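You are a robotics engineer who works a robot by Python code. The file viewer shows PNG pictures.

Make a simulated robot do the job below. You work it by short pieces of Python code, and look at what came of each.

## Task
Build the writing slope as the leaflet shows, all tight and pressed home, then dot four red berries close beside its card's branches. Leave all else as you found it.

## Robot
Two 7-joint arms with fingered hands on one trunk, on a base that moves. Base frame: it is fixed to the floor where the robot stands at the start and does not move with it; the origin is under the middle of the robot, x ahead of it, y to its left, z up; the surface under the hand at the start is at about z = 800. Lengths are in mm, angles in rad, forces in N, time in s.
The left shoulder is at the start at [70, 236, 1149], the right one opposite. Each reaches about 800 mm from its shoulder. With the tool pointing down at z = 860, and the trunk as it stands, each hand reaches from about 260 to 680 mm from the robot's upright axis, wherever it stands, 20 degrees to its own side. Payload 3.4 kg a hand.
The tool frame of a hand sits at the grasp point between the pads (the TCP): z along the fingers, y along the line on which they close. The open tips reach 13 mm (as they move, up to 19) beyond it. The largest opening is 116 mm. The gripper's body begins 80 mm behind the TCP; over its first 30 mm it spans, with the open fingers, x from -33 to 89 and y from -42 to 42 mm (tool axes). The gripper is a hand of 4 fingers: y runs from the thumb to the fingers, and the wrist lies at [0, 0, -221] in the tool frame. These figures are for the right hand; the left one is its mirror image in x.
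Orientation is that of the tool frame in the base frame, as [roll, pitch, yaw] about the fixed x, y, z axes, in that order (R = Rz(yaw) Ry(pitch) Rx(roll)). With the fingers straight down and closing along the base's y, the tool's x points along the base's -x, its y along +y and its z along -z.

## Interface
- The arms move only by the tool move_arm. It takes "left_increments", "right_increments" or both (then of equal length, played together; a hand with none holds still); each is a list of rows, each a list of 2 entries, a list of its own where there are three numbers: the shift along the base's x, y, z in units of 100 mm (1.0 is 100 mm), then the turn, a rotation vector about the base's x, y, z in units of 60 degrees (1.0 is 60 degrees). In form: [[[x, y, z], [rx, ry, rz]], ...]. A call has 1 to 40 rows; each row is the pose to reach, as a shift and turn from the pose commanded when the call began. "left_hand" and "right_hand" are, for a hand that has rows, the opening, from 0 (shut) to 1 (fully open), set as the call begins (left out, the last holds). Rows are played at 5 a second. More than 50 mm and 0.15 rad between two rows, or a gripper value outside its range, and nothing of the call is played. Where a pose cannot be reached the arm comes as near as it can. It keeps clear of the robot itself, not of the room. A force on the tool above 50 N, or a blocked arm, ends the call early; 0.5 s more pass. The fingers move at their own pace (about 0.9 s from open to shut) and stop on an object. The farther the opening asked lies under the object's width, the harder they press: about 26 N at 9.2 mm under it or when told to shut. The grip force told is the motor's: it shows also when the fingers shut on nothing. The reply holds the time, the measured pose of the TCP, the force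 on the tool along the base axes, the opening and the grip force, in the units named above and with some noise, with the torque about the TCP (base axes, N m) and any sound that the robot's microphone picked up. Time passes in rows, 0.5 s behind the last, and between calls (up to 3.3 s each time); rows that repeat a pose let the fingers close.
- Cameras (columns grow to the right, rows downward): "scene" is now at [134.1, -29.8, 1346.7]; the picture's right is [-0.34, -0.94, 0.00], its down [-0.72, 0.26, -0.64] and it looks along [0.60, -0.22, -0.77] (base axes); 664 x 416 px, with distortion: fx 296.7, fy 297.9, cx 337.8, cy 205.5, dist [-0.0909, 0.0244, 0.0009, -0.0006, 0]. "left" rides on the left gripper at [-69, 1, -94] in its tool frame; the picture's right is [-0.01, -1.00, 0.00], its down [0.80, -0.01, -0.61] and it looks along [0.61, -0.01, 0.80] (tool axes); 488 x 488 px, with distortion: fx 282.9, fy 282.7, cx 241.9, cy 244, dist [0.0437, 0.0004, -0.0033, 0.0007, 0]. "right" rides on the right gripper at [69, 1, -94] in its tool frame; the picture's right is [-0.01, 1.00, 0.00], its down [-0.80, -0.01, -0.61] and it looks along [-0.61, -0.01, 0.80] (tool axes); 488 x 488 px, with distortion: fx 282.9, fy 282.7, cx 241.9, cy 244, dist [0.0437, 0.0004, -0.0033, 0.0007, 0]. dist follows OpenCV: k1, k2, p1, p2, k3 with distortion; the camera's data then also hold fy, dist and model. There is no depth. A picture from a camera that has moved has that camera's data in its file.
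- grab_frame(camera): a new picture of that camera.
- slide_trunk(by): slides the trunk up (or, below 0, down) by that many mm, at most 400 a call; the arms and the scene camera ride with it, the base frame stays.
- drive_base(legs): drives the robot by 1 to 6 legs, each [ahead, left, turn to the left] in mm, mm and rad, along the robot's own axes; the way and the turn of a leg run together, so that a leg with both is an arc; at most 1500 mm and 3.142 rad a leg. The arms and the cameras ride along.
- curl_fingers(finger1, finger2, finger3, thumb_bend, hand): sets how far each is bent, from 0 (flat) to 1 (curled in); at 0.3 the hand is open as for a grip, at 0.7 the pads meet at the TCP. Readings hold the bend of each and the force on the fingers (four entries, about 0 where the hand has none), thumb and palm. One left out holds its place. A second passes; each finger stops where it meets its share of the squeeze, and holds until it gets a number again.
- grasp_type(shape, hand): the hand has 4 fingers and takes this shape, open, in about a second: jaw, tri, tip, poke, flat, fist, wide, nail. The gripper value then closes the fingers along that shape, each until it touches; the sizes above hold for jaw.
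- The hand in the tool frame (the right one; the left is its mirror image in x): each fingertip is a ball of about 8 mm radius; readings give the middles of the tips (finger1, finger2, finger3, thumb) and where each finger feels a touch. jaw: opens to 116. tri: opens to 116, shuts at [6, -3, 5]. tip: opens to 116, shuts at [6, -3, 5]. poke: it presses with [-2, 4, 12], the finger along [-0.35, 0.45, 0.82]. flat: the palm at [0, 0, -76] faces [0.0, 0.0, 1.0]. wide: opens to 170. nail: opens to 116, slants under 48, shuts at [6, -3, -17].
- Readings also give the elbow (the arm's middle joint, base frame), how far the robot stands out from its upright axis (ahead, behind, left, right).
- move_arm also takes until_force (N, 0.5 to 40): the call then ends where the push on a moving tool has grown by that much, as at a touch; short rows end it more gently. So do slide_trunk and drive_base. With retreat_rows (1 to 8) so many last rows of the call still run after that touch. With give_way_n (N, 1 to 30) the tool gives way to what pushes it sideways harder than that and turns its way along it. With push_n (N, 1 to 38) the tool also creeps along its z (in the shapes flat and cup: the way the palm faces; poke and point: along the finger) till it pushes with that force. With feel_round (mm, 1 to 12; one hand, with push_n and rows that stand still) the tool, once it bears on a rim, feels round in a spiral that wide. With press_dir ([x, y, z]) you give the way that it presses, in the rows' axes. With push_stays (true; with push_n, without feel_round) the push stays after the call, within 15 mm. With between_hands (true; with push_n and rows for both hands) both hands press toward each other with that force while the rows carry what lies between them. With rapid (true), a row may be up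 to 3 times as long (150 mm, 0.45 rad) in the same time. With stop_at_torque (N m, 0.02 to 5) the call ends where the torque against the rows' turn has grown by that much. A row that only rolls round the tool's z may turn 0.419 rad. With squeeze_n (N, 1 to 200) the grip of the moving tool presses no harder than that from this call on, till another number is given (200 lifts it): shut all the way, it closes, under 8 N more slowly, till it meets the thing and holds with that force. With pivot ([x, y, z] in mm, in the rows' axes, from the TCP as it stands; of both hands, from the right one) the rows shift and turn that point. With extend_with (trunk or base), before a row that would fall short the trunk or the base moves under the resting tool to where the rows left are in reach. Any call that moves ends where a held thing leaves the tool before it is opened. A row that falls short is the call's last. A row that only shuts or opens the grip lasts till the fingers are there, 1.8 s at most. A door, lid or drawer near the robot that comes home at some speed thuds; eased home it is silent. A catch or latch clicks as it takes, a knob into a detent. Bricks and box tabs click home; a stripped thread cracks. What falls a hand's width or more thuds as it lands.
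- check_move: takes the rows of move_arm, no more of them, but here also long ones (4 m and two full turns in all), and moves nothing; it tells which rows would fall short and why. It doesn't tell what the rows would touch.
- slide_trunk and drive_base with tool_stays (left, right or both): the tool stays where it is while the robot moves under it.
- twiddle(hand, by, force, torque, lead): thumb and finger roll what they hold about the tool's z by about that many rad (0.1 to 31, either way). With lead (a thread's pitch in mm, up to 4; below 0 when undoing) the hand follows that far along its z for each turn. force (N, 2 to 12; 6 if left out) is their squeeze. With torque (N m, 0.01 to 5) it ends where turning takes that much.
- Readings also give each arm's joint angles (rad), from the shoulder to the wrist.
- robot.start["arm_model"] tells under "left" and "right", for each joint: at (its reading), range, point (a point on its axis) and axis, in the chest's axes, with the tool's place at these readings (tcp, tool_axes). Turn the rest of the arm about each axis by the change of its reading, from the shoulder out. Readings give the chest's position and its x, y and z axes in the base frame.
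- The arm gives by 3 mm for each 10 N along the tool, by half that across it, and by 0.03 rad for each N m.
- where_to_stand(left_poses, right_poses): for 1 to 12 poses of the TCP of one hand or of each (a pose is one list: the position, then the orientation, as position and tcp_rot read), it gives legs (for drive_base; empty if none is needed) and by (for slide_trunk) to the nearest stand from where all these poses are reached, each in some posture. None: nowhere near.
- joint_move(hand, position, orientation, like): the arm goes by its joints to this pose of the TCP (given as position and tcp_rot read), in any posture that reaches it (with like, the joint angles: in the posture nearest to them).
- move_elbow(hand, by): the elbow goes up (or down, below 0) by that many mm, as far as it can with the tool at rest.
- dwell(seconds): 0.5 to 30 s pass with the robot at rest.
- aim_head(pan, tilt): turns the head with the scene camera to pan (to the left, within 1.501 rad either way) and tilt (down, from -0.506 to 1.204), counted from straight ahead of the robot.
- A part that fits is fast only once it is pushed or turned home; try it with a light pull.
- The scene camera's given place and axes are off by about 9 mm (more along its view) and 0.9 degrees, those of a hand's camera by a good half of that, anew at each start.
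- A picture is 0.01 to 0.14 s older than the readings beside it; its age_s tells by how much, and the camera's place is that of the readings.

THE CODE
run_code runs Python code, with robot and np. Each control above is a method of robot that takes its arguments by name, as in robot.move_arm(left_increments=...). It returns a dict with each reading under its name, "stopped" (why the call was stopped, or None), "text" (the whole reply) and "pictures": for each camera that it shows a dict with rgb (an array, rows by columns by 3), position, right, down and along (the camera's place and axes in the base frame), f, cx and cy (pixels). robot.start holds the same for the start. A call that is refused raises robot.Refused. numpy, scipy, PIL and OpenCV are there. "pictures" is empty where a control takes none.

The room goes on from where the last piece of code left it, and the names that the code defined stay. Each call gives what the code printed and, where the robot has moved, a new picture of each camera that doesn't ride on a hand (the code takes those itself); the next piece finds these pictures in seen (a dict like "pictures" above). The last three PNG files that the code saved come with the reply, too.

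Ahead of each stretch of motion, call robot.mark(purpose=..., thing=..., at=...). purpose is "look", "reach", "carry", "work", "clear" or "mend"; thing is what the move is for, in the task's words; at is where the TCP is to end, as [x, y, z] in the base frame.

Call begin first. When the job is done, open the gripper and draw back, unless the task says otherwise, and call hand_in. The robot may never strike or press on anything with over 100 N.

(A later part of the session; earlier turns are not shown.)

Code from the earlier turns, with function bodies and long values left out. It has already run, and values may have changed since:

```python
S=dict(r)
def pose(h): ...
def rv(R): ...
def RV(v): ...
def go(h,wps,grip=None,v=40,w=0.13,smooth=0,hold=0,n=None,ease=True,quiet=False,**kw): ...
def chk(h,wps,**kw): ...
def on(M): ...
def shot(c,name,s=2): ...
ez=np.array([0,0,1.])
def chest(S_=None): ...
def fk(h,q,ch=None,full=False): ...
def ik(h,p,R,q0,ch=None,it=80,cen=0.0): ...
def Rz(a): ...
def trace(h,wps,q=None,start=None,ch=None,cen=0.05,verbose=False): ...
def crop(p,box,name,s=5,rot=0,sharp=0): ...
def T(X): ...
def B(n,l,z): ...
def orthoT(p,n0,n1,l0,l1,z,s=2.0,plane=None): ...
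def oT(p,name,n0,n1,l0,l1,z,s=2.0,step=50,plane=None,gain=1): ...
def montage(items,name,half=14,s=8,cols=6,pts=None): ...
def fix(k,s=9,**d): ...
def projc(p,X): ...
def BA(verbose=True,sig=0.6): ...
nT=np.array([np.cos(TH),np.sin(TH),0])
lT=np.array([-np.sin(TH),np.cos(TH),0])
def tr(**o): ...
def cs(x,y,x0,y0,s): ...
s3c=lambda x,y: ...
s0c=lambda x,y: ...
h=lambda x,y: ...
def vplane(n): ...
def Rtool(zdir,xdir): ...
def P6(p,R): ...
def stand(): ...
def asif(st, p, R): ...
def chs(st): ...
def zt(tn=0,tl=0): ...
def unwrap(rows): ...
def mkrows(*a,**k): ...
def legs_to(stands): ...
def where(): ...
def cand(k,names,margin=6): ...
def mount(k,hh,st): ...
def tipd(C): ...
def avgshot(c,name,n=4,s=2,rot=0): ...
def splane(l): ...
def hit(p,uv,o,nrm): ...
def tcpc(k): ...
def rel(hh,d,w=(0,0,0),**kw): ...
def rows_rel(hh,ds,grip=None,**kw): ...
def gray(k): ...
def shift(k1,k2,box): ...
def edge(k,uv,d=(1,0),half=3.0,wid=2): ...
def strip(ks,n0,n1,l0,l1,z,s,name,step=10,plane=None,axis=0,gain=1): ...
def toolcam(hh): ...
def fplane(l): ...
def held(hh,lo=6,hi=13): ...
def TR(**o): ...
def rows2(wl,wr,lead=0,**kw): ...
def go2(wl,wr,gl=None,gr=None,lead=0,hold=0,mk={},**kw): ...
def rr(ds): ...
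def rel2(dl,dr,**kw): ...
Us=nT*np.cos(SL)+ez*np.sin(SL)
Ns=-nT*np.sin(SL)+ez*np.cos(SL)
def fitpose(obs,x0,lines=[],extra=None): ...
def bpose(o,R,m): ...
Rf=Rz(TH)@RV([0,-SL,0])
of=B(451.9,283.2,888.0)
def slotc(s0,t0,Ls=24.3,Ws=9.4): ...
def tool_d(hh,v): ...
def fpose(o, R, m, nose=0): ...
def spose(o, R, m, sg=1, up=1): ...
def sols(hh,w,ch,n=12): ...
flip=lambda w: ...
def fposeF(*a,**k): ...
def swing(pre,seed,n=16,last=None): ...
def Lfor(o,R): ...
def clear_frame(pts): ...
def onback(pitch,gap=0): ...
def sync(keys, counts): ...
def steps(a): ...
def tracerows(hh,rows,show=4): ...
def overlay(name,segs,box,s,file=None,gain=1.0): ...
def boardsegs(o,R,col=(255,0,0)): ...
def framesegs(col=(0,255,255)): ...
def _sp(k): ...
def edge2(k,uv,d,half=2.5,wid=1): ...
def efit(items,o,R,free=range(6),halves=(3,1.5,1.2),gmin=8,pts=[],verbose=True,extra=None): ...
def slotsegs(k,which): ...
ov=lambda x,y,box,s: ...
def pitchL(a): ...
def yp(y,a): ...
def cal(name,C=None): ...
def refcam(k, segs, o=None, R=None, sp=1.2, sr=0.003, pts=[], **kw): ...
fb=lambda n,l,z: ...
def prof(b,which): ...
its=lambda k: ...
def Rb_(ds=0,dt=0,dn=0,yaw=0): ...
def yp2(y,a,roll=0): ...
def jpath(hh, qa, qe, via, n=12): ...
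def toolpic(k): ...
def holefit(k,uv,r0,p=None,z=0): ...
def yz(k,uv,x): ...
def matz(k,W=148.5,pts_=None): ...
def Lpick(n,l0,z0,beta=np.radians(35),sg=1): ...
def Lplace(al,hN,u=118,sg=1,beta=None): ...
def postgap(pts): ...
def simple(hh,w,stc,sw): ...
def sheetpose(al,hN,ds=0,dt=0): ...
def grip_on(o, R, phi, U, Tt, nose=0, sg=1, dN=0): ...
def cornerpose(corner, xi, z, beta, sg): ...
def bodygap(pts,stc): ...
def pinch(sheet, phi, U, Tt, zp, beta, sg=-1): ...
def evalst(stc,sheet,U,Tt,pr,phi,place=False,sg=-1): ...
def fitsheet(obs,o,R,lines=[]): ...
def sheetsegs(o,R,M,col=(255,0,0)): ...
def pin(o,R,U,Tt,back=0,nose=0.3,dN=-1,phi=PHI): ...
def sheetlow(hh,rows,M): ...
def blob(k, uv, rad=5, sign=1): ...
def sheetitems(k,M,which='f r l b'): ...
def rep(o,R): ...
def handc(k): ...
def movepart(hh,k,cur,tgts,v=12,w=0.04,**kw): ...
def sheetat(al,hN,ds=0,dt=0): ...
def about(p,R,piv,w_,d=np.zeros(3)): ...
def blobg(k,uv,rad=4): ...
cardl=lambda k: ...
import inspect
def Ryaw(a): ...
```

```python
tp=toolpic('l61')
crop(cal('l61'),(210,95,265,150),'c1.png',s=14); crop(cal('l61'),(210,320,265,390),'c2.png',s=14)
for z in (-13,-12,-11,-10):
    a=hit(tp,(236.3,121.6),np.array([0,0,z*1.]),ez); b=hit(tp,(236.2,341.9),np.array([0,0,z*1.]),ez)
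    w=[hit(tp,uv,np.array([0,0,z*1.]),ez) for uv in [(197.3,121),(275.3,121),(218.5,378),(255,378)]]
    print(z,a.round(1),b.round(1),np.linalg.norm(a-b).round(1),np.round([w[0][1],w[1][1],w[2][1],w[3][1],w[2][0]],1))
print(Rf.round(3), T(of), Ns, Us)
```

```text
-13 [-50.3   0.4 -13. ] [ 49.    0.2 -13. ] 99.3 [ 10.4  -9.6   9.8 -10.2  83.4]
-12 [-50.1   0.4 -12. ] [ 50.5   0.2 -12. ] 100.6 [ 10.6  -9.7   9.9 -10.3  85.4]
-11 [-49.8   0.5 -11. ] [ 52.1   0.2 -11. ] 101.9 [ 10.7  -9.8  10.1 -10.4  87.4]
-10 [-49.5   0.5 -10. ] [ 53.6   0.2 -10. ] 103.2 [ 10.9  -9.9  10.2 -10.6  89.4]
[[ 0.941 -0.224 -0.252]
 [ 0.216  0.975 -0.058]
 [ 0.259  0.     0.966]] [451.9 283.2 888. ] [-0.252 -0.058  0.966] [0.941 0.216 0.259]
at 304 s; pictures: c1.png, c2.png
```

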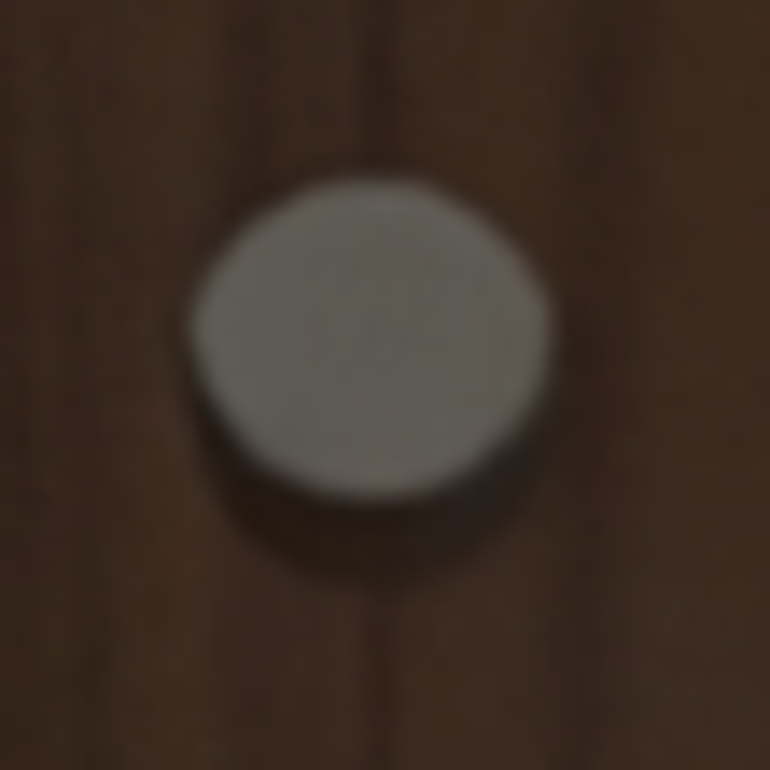

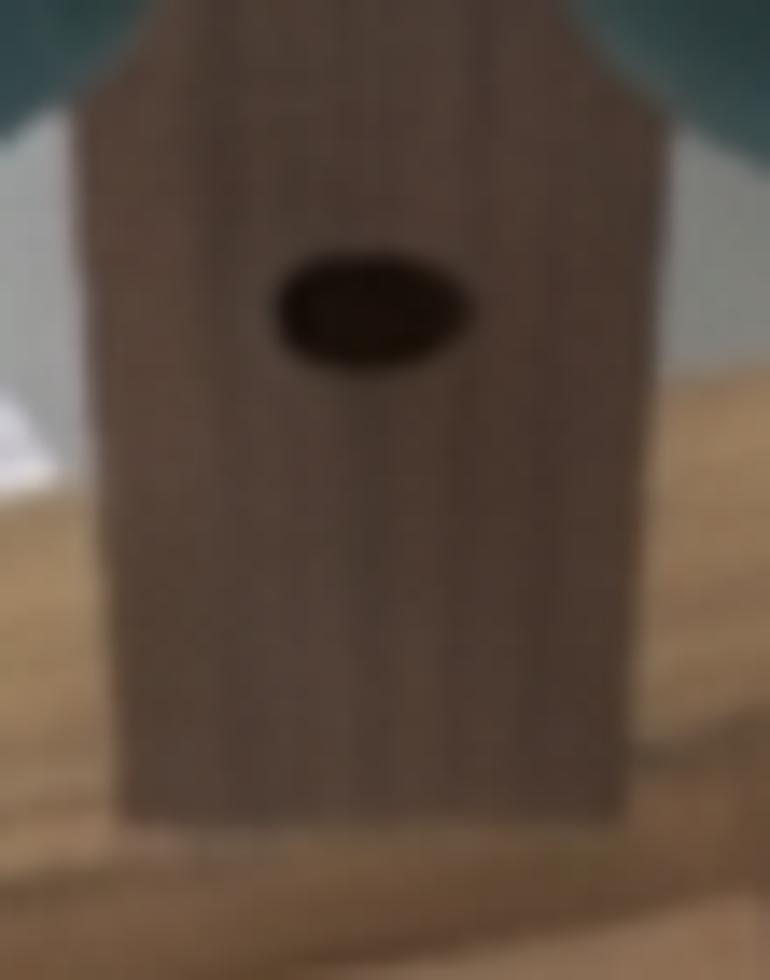

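```python
def BF(s,t,N): return of+Rf@np.array([s,t,N],float)
def toB(X): return Rf.T@(np.asarray(X)-of)
Rpl=Rtool(-Ns,Rf[:,1])
def slerp(R0,R1,f): return RV(rv(R1@R0.T)*f)@R0
p0,R0=pose('left')
ph=BF(-44,0,19)
wps=[(B(446,492,908),slerp(R0,Rpl,0.15)),(B(420,400,925),slerp(R0,Rpl,0.62)),(ph,Rpl)]
rows=mkrows('left',wps,smooth=1) if False else None
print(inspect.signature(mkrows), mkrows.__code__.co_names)
def clear(wps,pts,start):
    out=[]; pa,Ra=start
    for pb_,Rb_ in wps:
        for f in np.linspace(0,1,8):
            p=pa+(pb_-pa)*f; R=slerp(Ra,Rb_,f)
            q=np.array([toB(p+R@x) for x in pts])
            ins=(abs(q[:,0])<118)&(abs(q[:,1])<146)
            out.append(round(q[ins,2].min()) if ins.any() else None)
        pa,Ra=pb_,Rb_
    return out
bp_=[np.array([x,y,-6.4]) for x in np.linspace(-85,85,9) for y in (-10,10)]
print(clear(wps,bp_,(p0,R0)))
print(chk('left',wps+[(BF(-44,0,-4),Rpl)])['text'][:150])
trace('left',wps+[(BF(-44,0,-4),Rpl)],verbose=True)
```

```text
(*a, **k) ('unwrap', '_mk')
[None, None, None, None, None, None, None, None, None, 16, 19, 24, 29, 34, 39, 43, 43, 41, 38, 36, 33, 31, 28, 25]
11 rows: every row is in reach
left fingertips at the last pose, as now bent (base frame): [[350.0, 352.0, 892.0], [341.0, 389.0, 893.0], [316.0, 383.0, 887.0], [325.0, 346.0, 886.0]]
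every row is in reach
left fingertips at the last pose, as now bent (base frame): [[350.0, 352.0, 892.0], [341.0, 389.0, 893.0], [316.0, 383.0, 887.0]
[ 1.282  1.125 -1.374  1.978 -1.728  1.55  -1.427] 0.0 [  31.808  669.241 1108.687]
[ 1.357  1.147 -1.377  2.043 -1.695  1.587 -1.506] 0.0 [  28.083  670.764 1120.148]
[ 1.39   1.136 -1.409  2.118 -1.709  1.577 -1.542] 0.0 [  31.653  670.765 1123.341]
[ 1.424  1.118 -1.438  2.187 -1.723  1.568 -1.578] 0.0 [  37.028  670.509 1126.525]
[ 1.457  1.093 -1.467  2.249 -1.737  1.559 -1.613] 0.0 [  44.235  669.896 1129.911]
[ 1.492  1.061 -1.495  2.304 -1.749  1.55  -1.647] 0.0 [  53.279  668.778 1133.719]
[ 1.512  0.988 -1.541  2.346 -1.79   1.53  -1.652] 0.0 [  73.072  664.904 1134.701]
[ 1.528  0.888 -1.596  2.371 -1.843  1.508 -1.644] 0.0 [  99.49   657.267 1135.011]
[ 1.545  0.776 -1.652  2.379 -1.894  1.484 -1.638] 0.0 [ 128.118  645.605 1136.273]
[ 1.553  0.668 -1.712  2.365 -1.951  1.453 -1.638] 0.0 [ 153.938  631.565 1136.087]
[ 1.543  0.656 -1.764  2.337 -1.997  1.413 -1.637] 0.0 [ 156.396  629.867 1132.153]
at 304 s; pictures: scene
```

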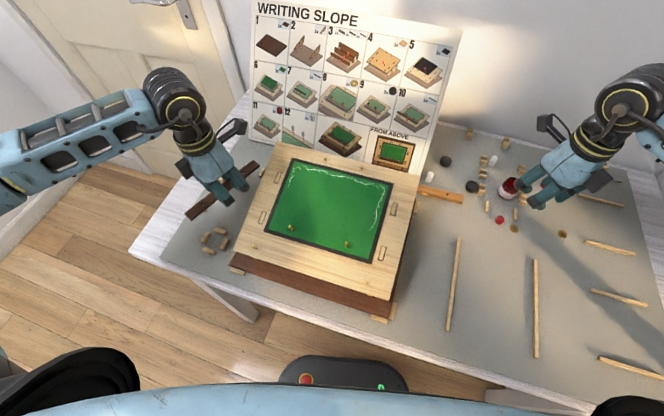

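```python
wps=[(B(448,494,920),slerp(R0,Rpl,0.15)),(B(420,400,928),slerp(R0,Rpl,0.62)),(ph,Rpl)]
r=go('left',wps,v=32,w=0.11,smooth=1,hold=1)
k=avgshot('left','l62',n=4)
print(toB(pose('left')[0]))
```

```text
left p [332.9, 366.7, 894.0] rot [2.887, 0.003, 1.791] F [1.0, 0.0, -0.8] M [0.01, 0.02, -0.01] open 11.1 grip 9.8 
   ff [6.6, 6.0, 5.3, 0.0, 7.3, 0.0] q [1.307, 0.684, -1.487, 2.375, -2.028, 1.62, -1.717] elb [144.6, 629.6, 1088.7]
  > left_touch: [[-20.2, 11.1, -10.0], [16.7, 10.8, -9.8], [20.3, -8.6, -9.7], [-19.7, -8.1, -10.4]]
  > left joints allow a turn about the tool's z of: [1.396, -4.887]
[-42.199  -0.422  17.519]
at 308 s; pictures: scene, l62.png
```

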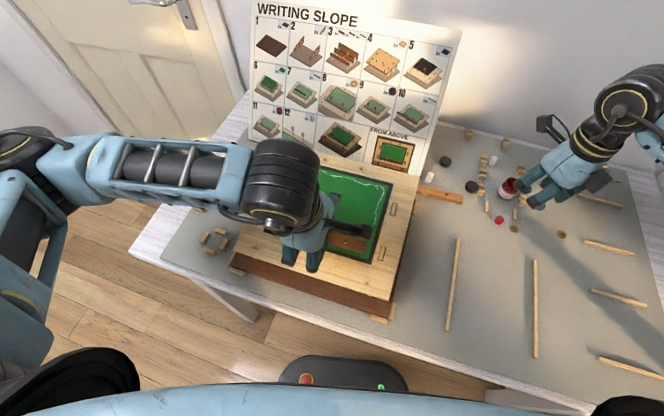

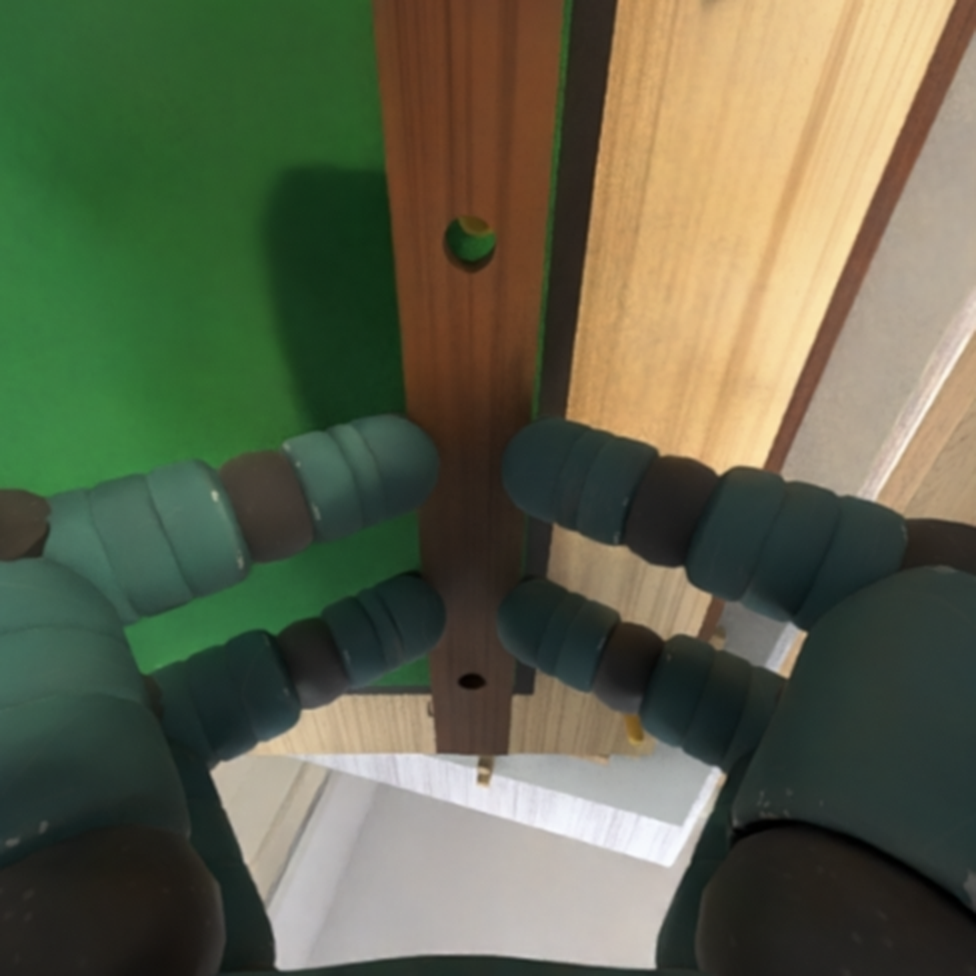

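```python
crop(cal('l62'),(210,95,265,150),'c1.png',s=14)
segs=[((-110.5,-60,0),(-110.5,0,0)),((-62.5,-75,2),(-62.5,-5,2)),((-62.5,20,2),(-62.5,40,2)),((-60,97.7,2),(-54,97.7,2)),((-35,97.7,2),(5,97.7,2)),((-95,140,0),(-60,140,0)),((-25,140,0),(30,140,0))]
def wsegs(segs,col=(255,0,0)): return [(BF(*a),BF(*b),col) for a,b in segs]
print(boardsegs(of,Rf,(255,0,0))[0])
```

```text
((255, 0, 0), [array([241.557, 489.783, 859.4  ]), array([451.01 , 537.942, 916.988]), array([513.753, 265.063, 916.988]), array([304.299, 216.903, 859.4  ]), array([241.557, 489.783, 859.4  ])])
at 308 s; pictures: c1.png
```

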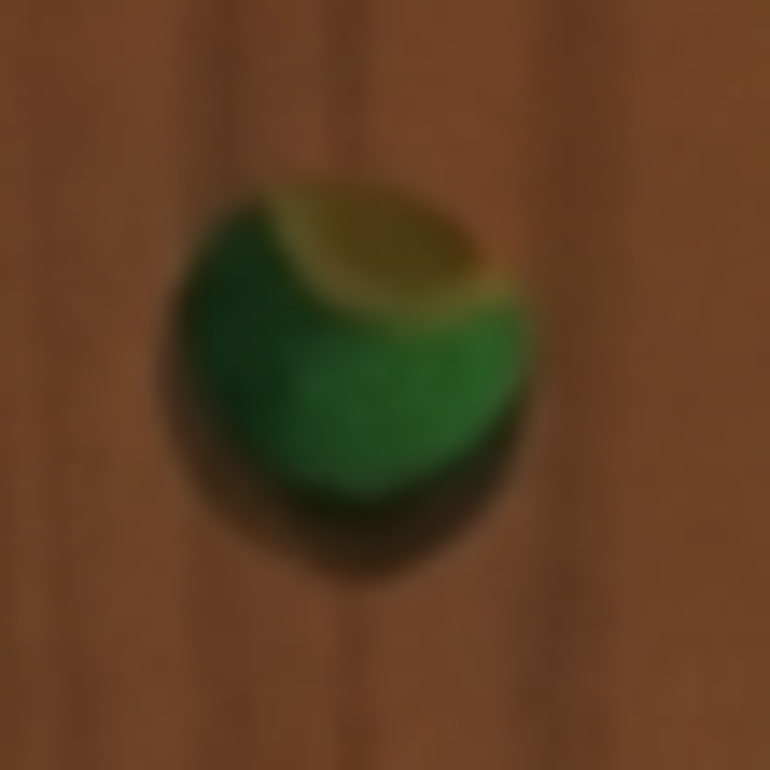

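```python
def circ(s,t,N,r,n=24): return [BF(s+r*np.cos(a),t+r*np.sin(a),N) for a in np.linspace(0,2*np.pi,n)]
def model(col=(255,0,0)):
    L=[(col,[BF(*q) for q in [(-110.5,-140,0),(112,-140,0),(112,140,0),(-110.5,140,0),(-110.5,-140,0)]]),
       (col,[BF(*q) for q in [(-62.5,-97.7,2),(86,-97.7,2),(86,97.7,2),(-62.5,97.7,2),(-62.5,-97.7,2)]]),
       (col,[BF(*q) for q in [(-55.8,-90,3),(80.2,-90,3),(80.2,90,3),(-55.8,90,3),(-55.8,-90,3)]])]
    for t in (-50,50): L.append(((0,255,255),circ(-44,t,18,2.5)))
    for t in (-100,100): L.append(((0,255,255),circ(-94.5,t,14,2.5))); L.append(((0,255,255),circ(-94.5,t,0,2.5)))
    for t in (-35,35): L.append(((0,255,255),circ(98,t,8,2.5))); L.append(((0,255,255),circ(98,t,0,3)))
    return L
refcam('l62',segs)
overlay('l62',model(),(60,0,488,420),2.5,'c1.png')
pc=cal('l62')
print('stud tip',toB(hit(pc,(239,108.7),BF(0,0,18),Ns)))
tp=toolpic('l62')
for z in (-13,-12.4):
    a=hit(tp,(234.9,121.7),np.array([0,0,z*1.]),ez); print(a)
```

```text
n 50 rms 0.24 per seg [None, -0.0, 0.0, 0.1, 0.1, 0.1, -0.1]
l62 cam moved [-0.6 -1.   0.1] [ 0.001 -0.     0.002]
stud tip [-43.605 -50.261  18.   ]
[-50.315   0.786 -13.   ]
[-50.154   0.799 -12.4  ]
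at 308 s; pictures: c1.png
```

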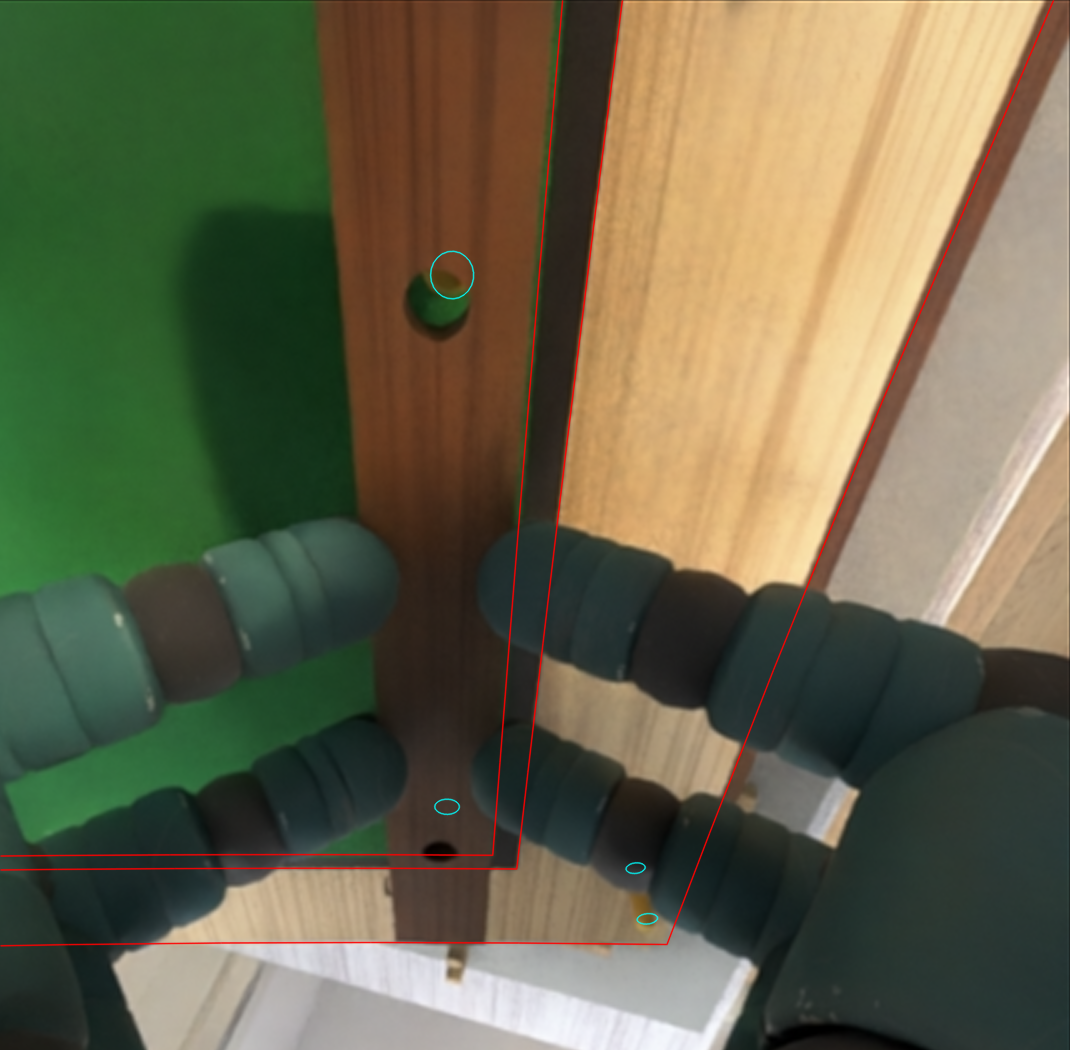

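```python
pc=cal('l62')
u2=blob('l62',(235.7,340.6),rad=8,sign=-1); print(u2)
pt,Rt=tcpc('l62') if isinstance(tcpc('l62'),tuple) else (tcpc('l62'),None)
print(toB(pt))
for N in (29,30,31):
    a=toB(hit(pc,(234.9,121.7),BF(0,0,N),Ns)); b=toB(hit(pc,u2,BF(0,0,N),Ns)); print(N,a.round(1),b.round(1),np.linalg.norm(a-b).round(1))
```

```text
[235.401 340.183]
[-42.725   1.18   16.51 ]
29 [-42.6 -49.7  29. ] [-42.7  49.   29. ] 98.6
30 [-42.6 -49.9  30. ] [-42.7  47.5  30. ] 97.4
31 [-42.6 -50.2  31. ] [-42.7  45.9  31. ] 96.1
at 308 s; pictures: none, as the robot has not moved
```

```python
def rowsB(hh,ds,**kw):
    # rows given in board axes (s,t,N)
    out=[]
    for d in ds:
        v=Rf@np.array(d[:3],float)
        out.append((v@nT,v@lT,v[2]))
    return rows_rel(hh,out,**kw)
r=rowsB('left',[(-1.2,-0.3,-1.5),(-1.2,-0.3,-3),(-1.2,-0.3,-6),(-1.2,-0.3,-10),(-1.2,-0.3,-14),(-1.2,-0.3,-18),(-1.2,-0.3,-21)],until_force=2.5)
print(toB(pose('left')[0]))
k=avgshot('left','l63',n=3)
```

```text
STOPPED: stopped in row 4 (left hand): the force on the tool changed by as much as was asked; the commanded pose now lies on the row's line, as far along as the tool got
left p [331.3, 366.8, 891.3] rot [2.887, 0.003, 1.791] F [-0.2, -0.6, 0.0] M [-0.01, -0.01, 0.0] open 11.1 grip 10.3 
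   ff [7.6, 6.4, 5.5, 0.1, 8.5, 0.1] q [1.302, 0.682, -1.492, 2.375, -2.037, 1.618, -1.717] elb [146.0, 629.3, 1088.7]
  > left_touch: [[-20.2, 10.2, -10.1], [17.7, 10.2, -10.0], [19.8, -10.3, -10.0], [-18.9, -10.5, -10.3]]
  > left joints allow a turn about the tool's z of: [1.396, -4.887]
  > stopped in row 4 (left hand): the force on the tool changed by as much as was asked; the commanded pose now lies on the row's line, as far along as the tool got
   T [405.1 283.2 891.3] F(T) [-0.3 -0.5  0. ] M(T) [-0.01 -0.01  0.  ]
[-44.382   0.034  15.309]
at 309 s; pictures: scene, l63.png
```

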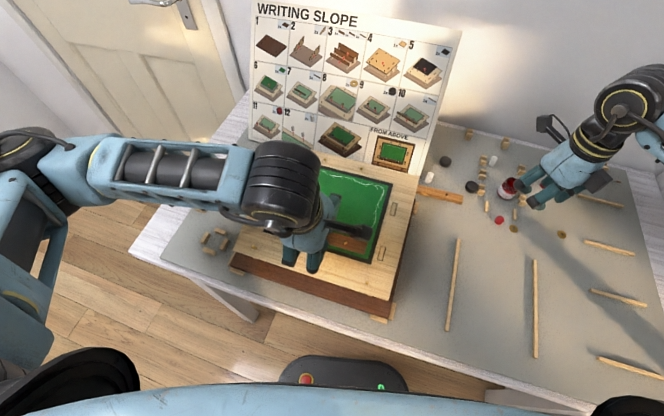

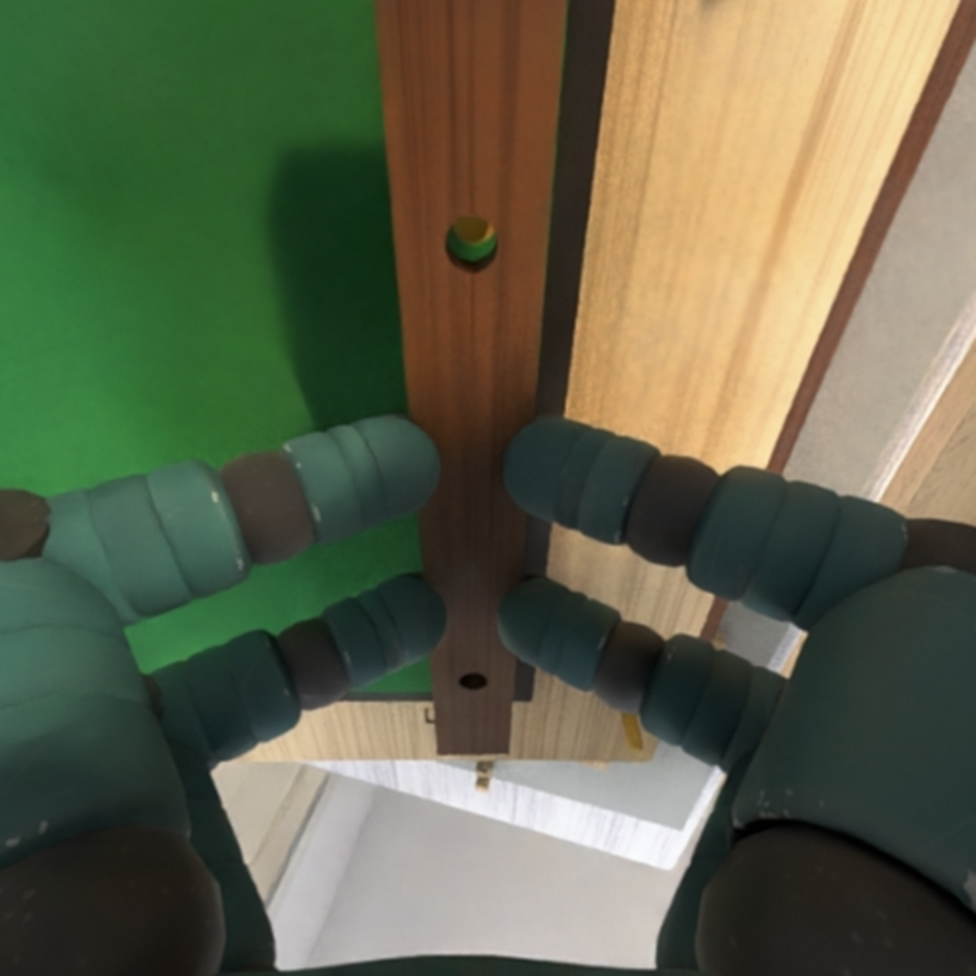

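```python
crop(cal('l63'),(210,95,265,150),'c1.png',s=14)
segs=[((-110.5,-60,0),(-110.5,0,0)),((-62.5,-75,2),(-62.5,-5,2)),((-62.5,20,2),(-62.5,40,2)),((-60,97.7,2),(-54,97.7,2)),((-35,97.7,2),(5,97.7,2)),((-95,140,0),(-60,140,0)),((-25,140,0),(30,140,0))]
refcam('l63',segs)
pc=cal('l63'); u2=blob('l63',(236.3,340.6),rad=8,sign=-1); print(u2)
pt,Rt=tcpc('l63'); print(toB(pt), (Rf.T@Rt).round(3))
for N in (26,27,28):
    a=toB(hit(pc,(235.7,121.7),BF(0,0,N),Ns)); b=toB(hit(pc,u2,BF(0,0,N),Ns)); print(N,a.round(1),b.round(1),np.linalg.norm(a-b).round(1))
print(r['text'][-900:])
```

```text
n 64 rms 0.23 per seg [-0.0, -0.0, 0.0, 0.0, 0.0, 0.1, -0.0]
l63 cam moved [ 0.9 -1.4 -0.8] [-0.003 -0.001  0.002]
[236.121 340.175]
[-44.321  -0.117  17.172] [[ 0.003  1.    -0.008]
 [ 1.    -0.003 -0.004]
 [-0.004 -0.008 -1.   ]]
26 [-43.1 -51.1  26. ] [-43.4  50.   26. ] 101.1
27 [-43.2 -51.3  27. ] [-43.4  48.5  27. ] 99.8
28 [-43.2 -51.6  28. ] [-43.4  47.   28. ] 98.6
_moment: [0.0, 0.01, 0.03]
right_opening: 28.8
right_grip_force: 0.0
right_shape: nail
right_bend: [0.64, 0.64, 0.64, 0.48]
right_finger forces: [0.1, 0.0, 0.1, 0.0, 0.1, 0.0]
right_fingertips: [[19.0, 22.5, -17.0], [-18.7, 21.6, -16.4], [-18.9, -22.2, -17.7], [18.8, -22.6, -18.0]]
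right_joint angles: [1.108, 1.216, -1.1, 1.902, -1.71, 1.649, -1.361]
right_elbow: [427.6, -201.5, 1103.3]
left joints allow a turn about the tool's z of: [1.396, -4.887]
trunk travel left (down, up): [-652.0, 288.0]
robot x, y, heading: [46.5, 155.1, 0.455]
stands out: [536.0, 263.0, 447.0, 555.0]
chest position: [54.0, 155.8, 1145.8]
chest axes: [[0.8987, 0.4386, -0.0023], [-0.4386, 0.8987, 0.0007], [0.0024, 0.0004, 1.0]]
head pan, tilt: [0.099, 1.0]
stopped in row 4 (left hand): the force on the tool changed by as much as was asked; the commanded pose now lies on the row's line, as far along as the tool got
at 309 s; pictures: c1.png
```

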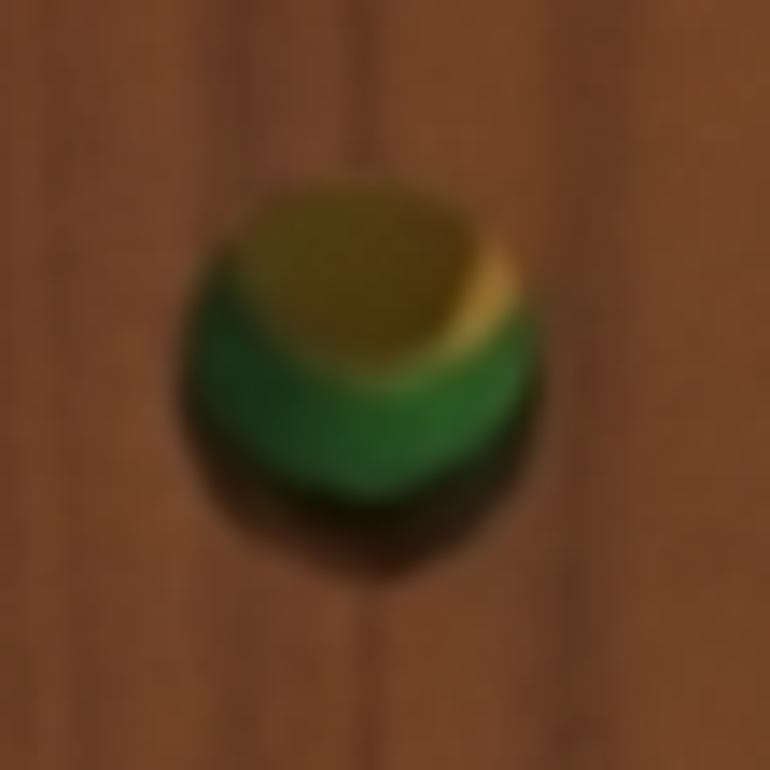

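```python
d=(-0.3,-0.9)
r=rowsB('left',[(d[0],d[1],0),(d[0],d[1],-1.5),(d[0],d[1],-3.5),(d[0],d[1],-6),(d[0],d[1],-10),(d[0],d[1],-14),(d[0],d[1],-17),(d[0],d[1],-20)],until_force=2.5)
print(toB(pose('left')[0]))
k=avgshot('left','l64',n=3)
crop(cal('l64'),(210,95,265,150),'c1.png',s=14)
```

```text
STOPPED: stopped in row 8 (left hand): the force on the tool changed by as much as was asked; the commanded pose now lies on the row's line, as far along as the tool got
left p [334.3, 367.1, 877.6] rot [2.887, 0.003, 1.789] F [0.3, -0.2, 0.2] M [-0.02, 0.01, -0.04] open 11.1 grip 10.4 
   ff [7.6, 6.8, 5.1, 0.0, 8.9, 0.1] q [1.281, 0.677, -1.522, 2.354, -2.079, 1.593, -1.723] elb [144.6, 626.4, 1080.8]
  > left_touch: [[-19.7, 10.1, -10.0], [18.3, 9.7, -10.3], [20.2, -10.4, -9.7], [-19.1, -9.3, -10.3]]
  > left joints allow a turn about the tool's z of: [1.396, -5.061]
  > stopped in row 8 (left hand): the force on the tool changed by as much as was asked; the commanded pose now lies on the row's line, as far along as the tool got
   T [408.1 282.9 877.6] F(T) [ 0.2 -0.3  0.2] M(T) [-0.02  0.01 -0.04]
[-45.039  -0.345   1.301]
at 312 s; pictures: scene, l64.png, c1.png
```

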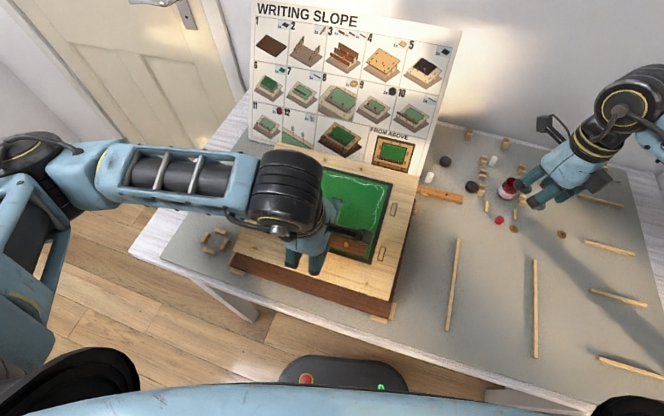

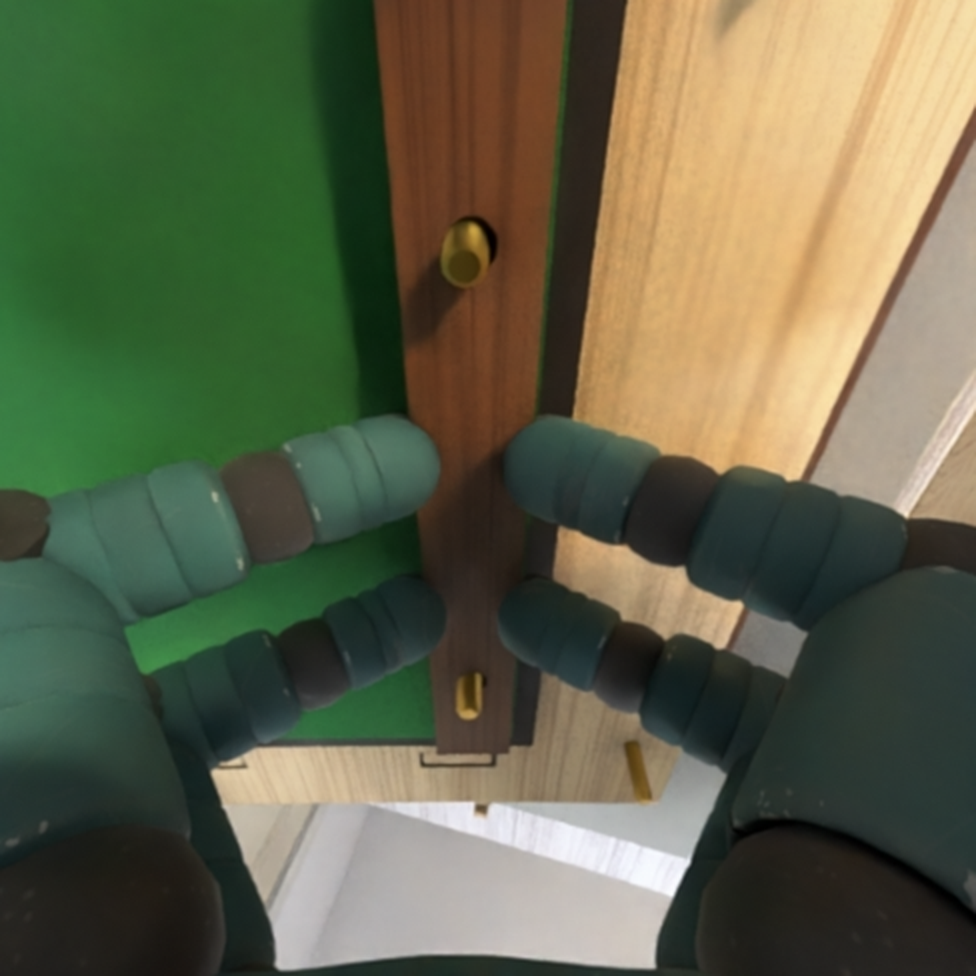

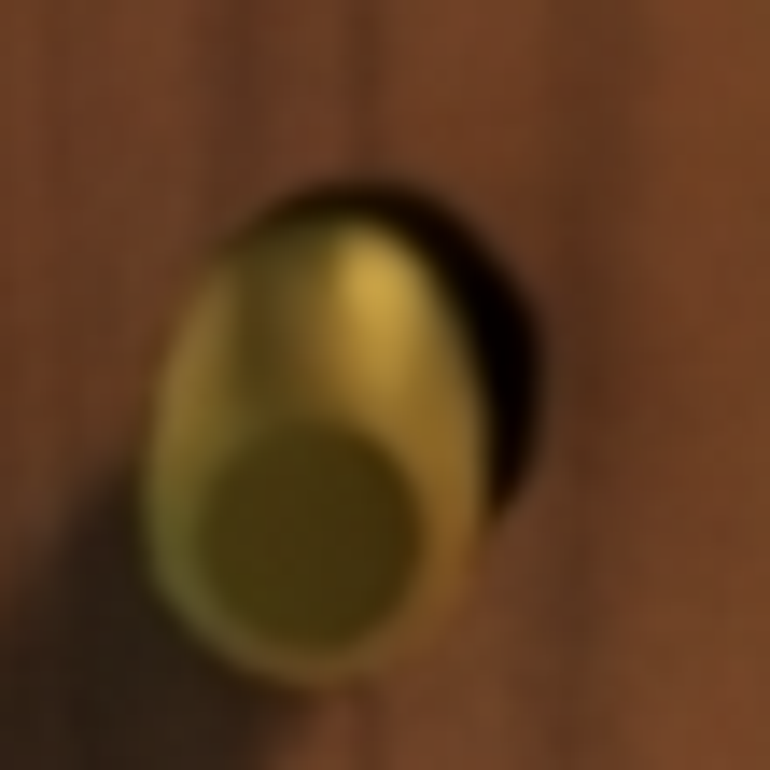

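```python
robot.mark(purpose="work",thing="clamp bar",at=[float(v) for v in BF(-44,0,-4)])
r=rowsB('left',[(0.4,0,-2.5),(0.4,0,-3.5),(0.4,0,-3.5),(0.4,0,-3.5)],push_n=5)
print(toB(pose('left')[0]))
k=avgshot('left','l65',n=2)
```

```text
left p [334.8, 366.9, 875.4] rot [2.885, 0.001, 1.791] F [-1.9, -0.4, 7.5] M [0.06, 0.01, 0.01] open 11.9 grip 10.0 
   ff [8.6, 8.8, 7.6, 0.1, 9.5, 0.0] q [1.276, 0.674, -1.531, 2.346, -2.091, 1.587, -1.724] elb [145.2, 628.3, 1080.8]
  > left_mean force: [-0.79, 0.19, 7.96]
  > left_touch: [[-20.1, 10.7, -9.9], [18.3, 10.2, -10.2], [19.9, -10.0, -10.4], [-18.0, -9.9, -10.0]]
  > right_mean force: [0.62, 0.23, 0.05]
  > left joints allow a turn about the tool's z of: [1.396, -5.061]
   T [408.5 282.5 875.4] F(T) [-1.9  0.   7.5] M(T) [ 0.06 -0.    0.01]
[-45.181  -0.652  -0.938]
at 313 s; pictures: scene, l65.png
```

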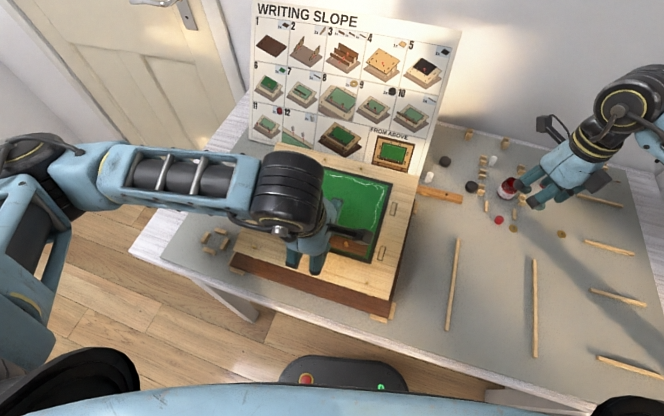

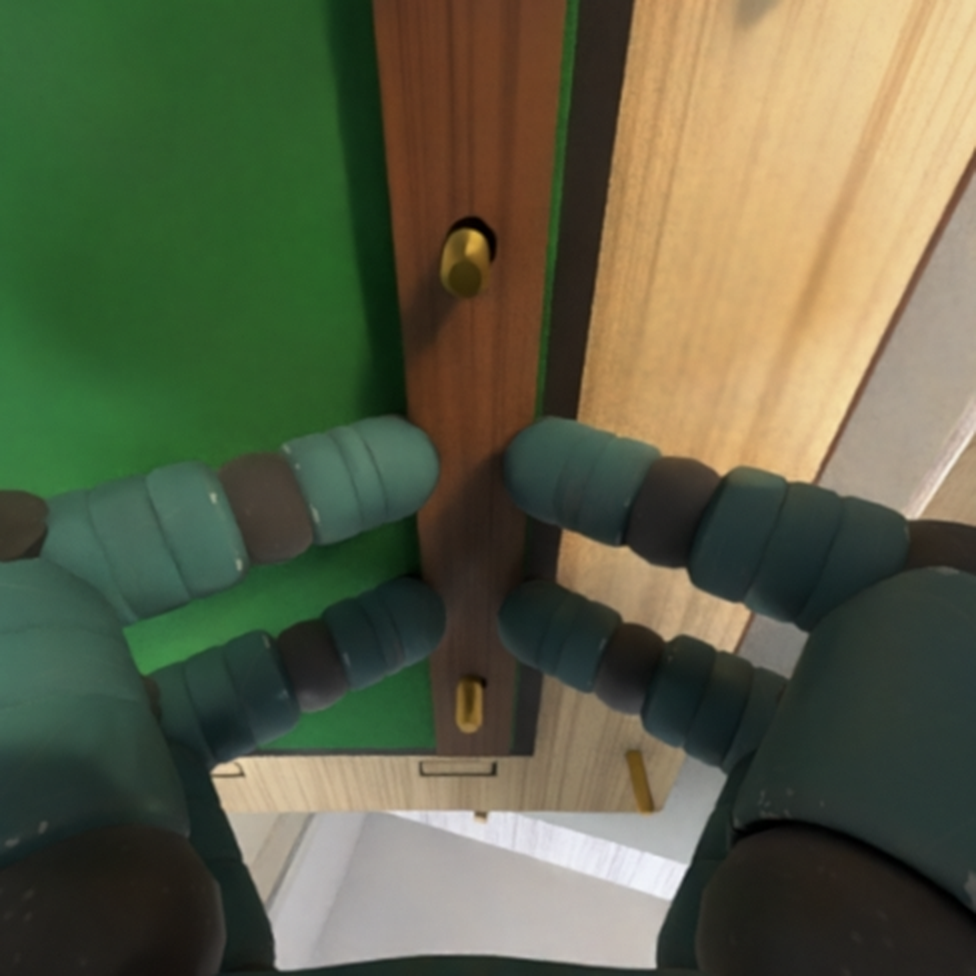

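```python
pc=cal('r53'); u=blob('r53',(232.3,163.2),rad=5,sign=1); print(u,T(hit(pc,u,B(0,0,810),ez)))
W2=hit(pc,u,B(0,0,810),ez)
robot.mark(purpose="clear",thing="clamp bar",at=[float(v) for v in B(380,540,1010)])
r=rowsB('left',[(0,0,0),(0,0,0.5),(0,0,2),(0,0,10),(0,0,25)],grip=0.28)
k=avgshot('left','l66',n=2)
Rw2=Ryaw(38)
pw=W2-19*Rw2[:,0]; pw[2]=818
Rpark=Ryaw(150)
wl=[(BF(-44,40,70),slerp(Rpl,Rpark,0.2)),(B(380,540,1010),Rpark)]
print(chk('left',wl)['text'][:100]); print(chk('right',[(pw,Rw2)])['text'][:100])
```

```text
[232.508 162.772] [580.942 -75.918 810.   ]
left p [329.6, 367.0, 897.5] rot [2.885, 0.003, 1.791] F [-0.3, 0.1, -0.3] M [0.01, 0.04, 0.01] open 31.8 grip 0.1 
   ff [0.0, 0.0, 0.0, 0.0, 0.0, 0.0] q [1.312, 0.681, -1.482, 2.384, -2.019, 1.627, -1.709] elb [146.5, 631.2, 1087.8]
  > left joints allow a turn about the tool's z of: [1.396, -4.887]
   T [403.5 283.8 897.5] F(T) [-0.3  0.2 -0.3] M(T) [0.02 0.04 0.01]
10 rows: every row is in reach
left fingertips at the last pose, as now bent (base frame): [[275.0, 627.0, 1027.0], [239.0, 638.0, 1028.0], [225.0, 592.0, 1028.0], [261.0, 581.0, 1027.0]]
every row is in reach
left fingertips at the last pose, as now bent (base frame): [[275.0, 627.0, 10
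4 rows: every row is in reach
right fingertips at the last pose, as now bent (base frame): [[599.0, 42.0, 835.0], [575.0, 13.0, 835.0], [541.0, 40.0, 835.0], [565.0, 70.0, 836.0]]
every row is in reach
right fingertips at the last pose, as now bent (base frame): [[599.0, 42.0, 83
at 316 s; pictures: scene, l66.png
```

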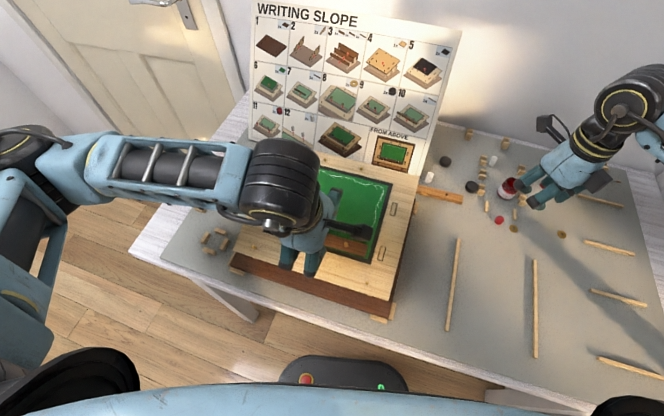

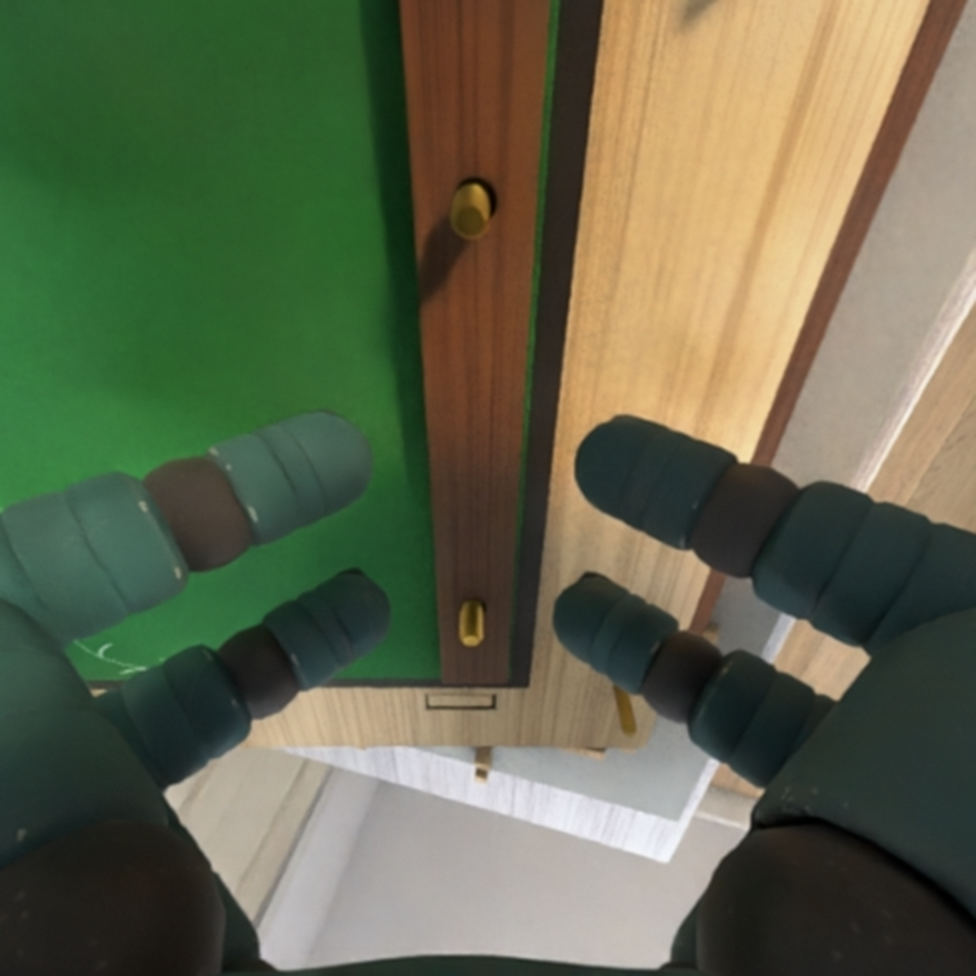

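```python
Rpark=Ryaw(115)
wl=[(BF(-44,50,65),slerp(Rpl,Rpark,0.25)),(B(380,550,990),Rpark)]
robot.mark(purpose="reach",thing="washer",at=[float(pw[0]),float(pw[1]),801.0])
r=go2(wl,[(pw+np.array([0,0,35]),Rw2),(pw,Rw2)],hold=1)
k=avgshot('right','r54',n=3)
```

```text
left p [248.0, 620.5, 989.3] rot [-3.14, -0.006, 2.233] F [0.0, 1.0, 0.5] M [0.03, -0.04, 0.0] open 31.8 grip 0.1 
   ff [0.1, 0.0, 0.0, 0.0, 0.1, 0.1] q [1.379, 1.428, -1.145, 2.136, -1.471, 1.785, -2.22] elb [-48.6, 665.9, 1146.9]
right p [568.1, 42.3, 817.4] rot [-3.14, -0.002, 0.888] F [1.1, -0.3, 0.2] M [-0.02, -0.01, -0.01] open 28.8 grip 0.0 
   ff [0.0, 0.0, 0.0, 0.1, 0.0, 0.1] q [0.93, 1.279, -1.187, 1.957, -1.824, 1.419, -1.344] elb [409.4, -214.9, 1092.4]
  > left joints allow a turn about the tool's z of: [0.698, -5.061]
  > right joints allow a turn about the tool's z of: [4.363, -1.571]
stand [ 80.1 140.7] 0.229 chest z 1145.8
left T [380.7 549.1 989.3] elbow [ 102.  660. 1147.]
right T [563.1 -86.1 817.4] elbow [ 351. -301. 1092.]
at 319 s; pictures: scene, r54.png
```

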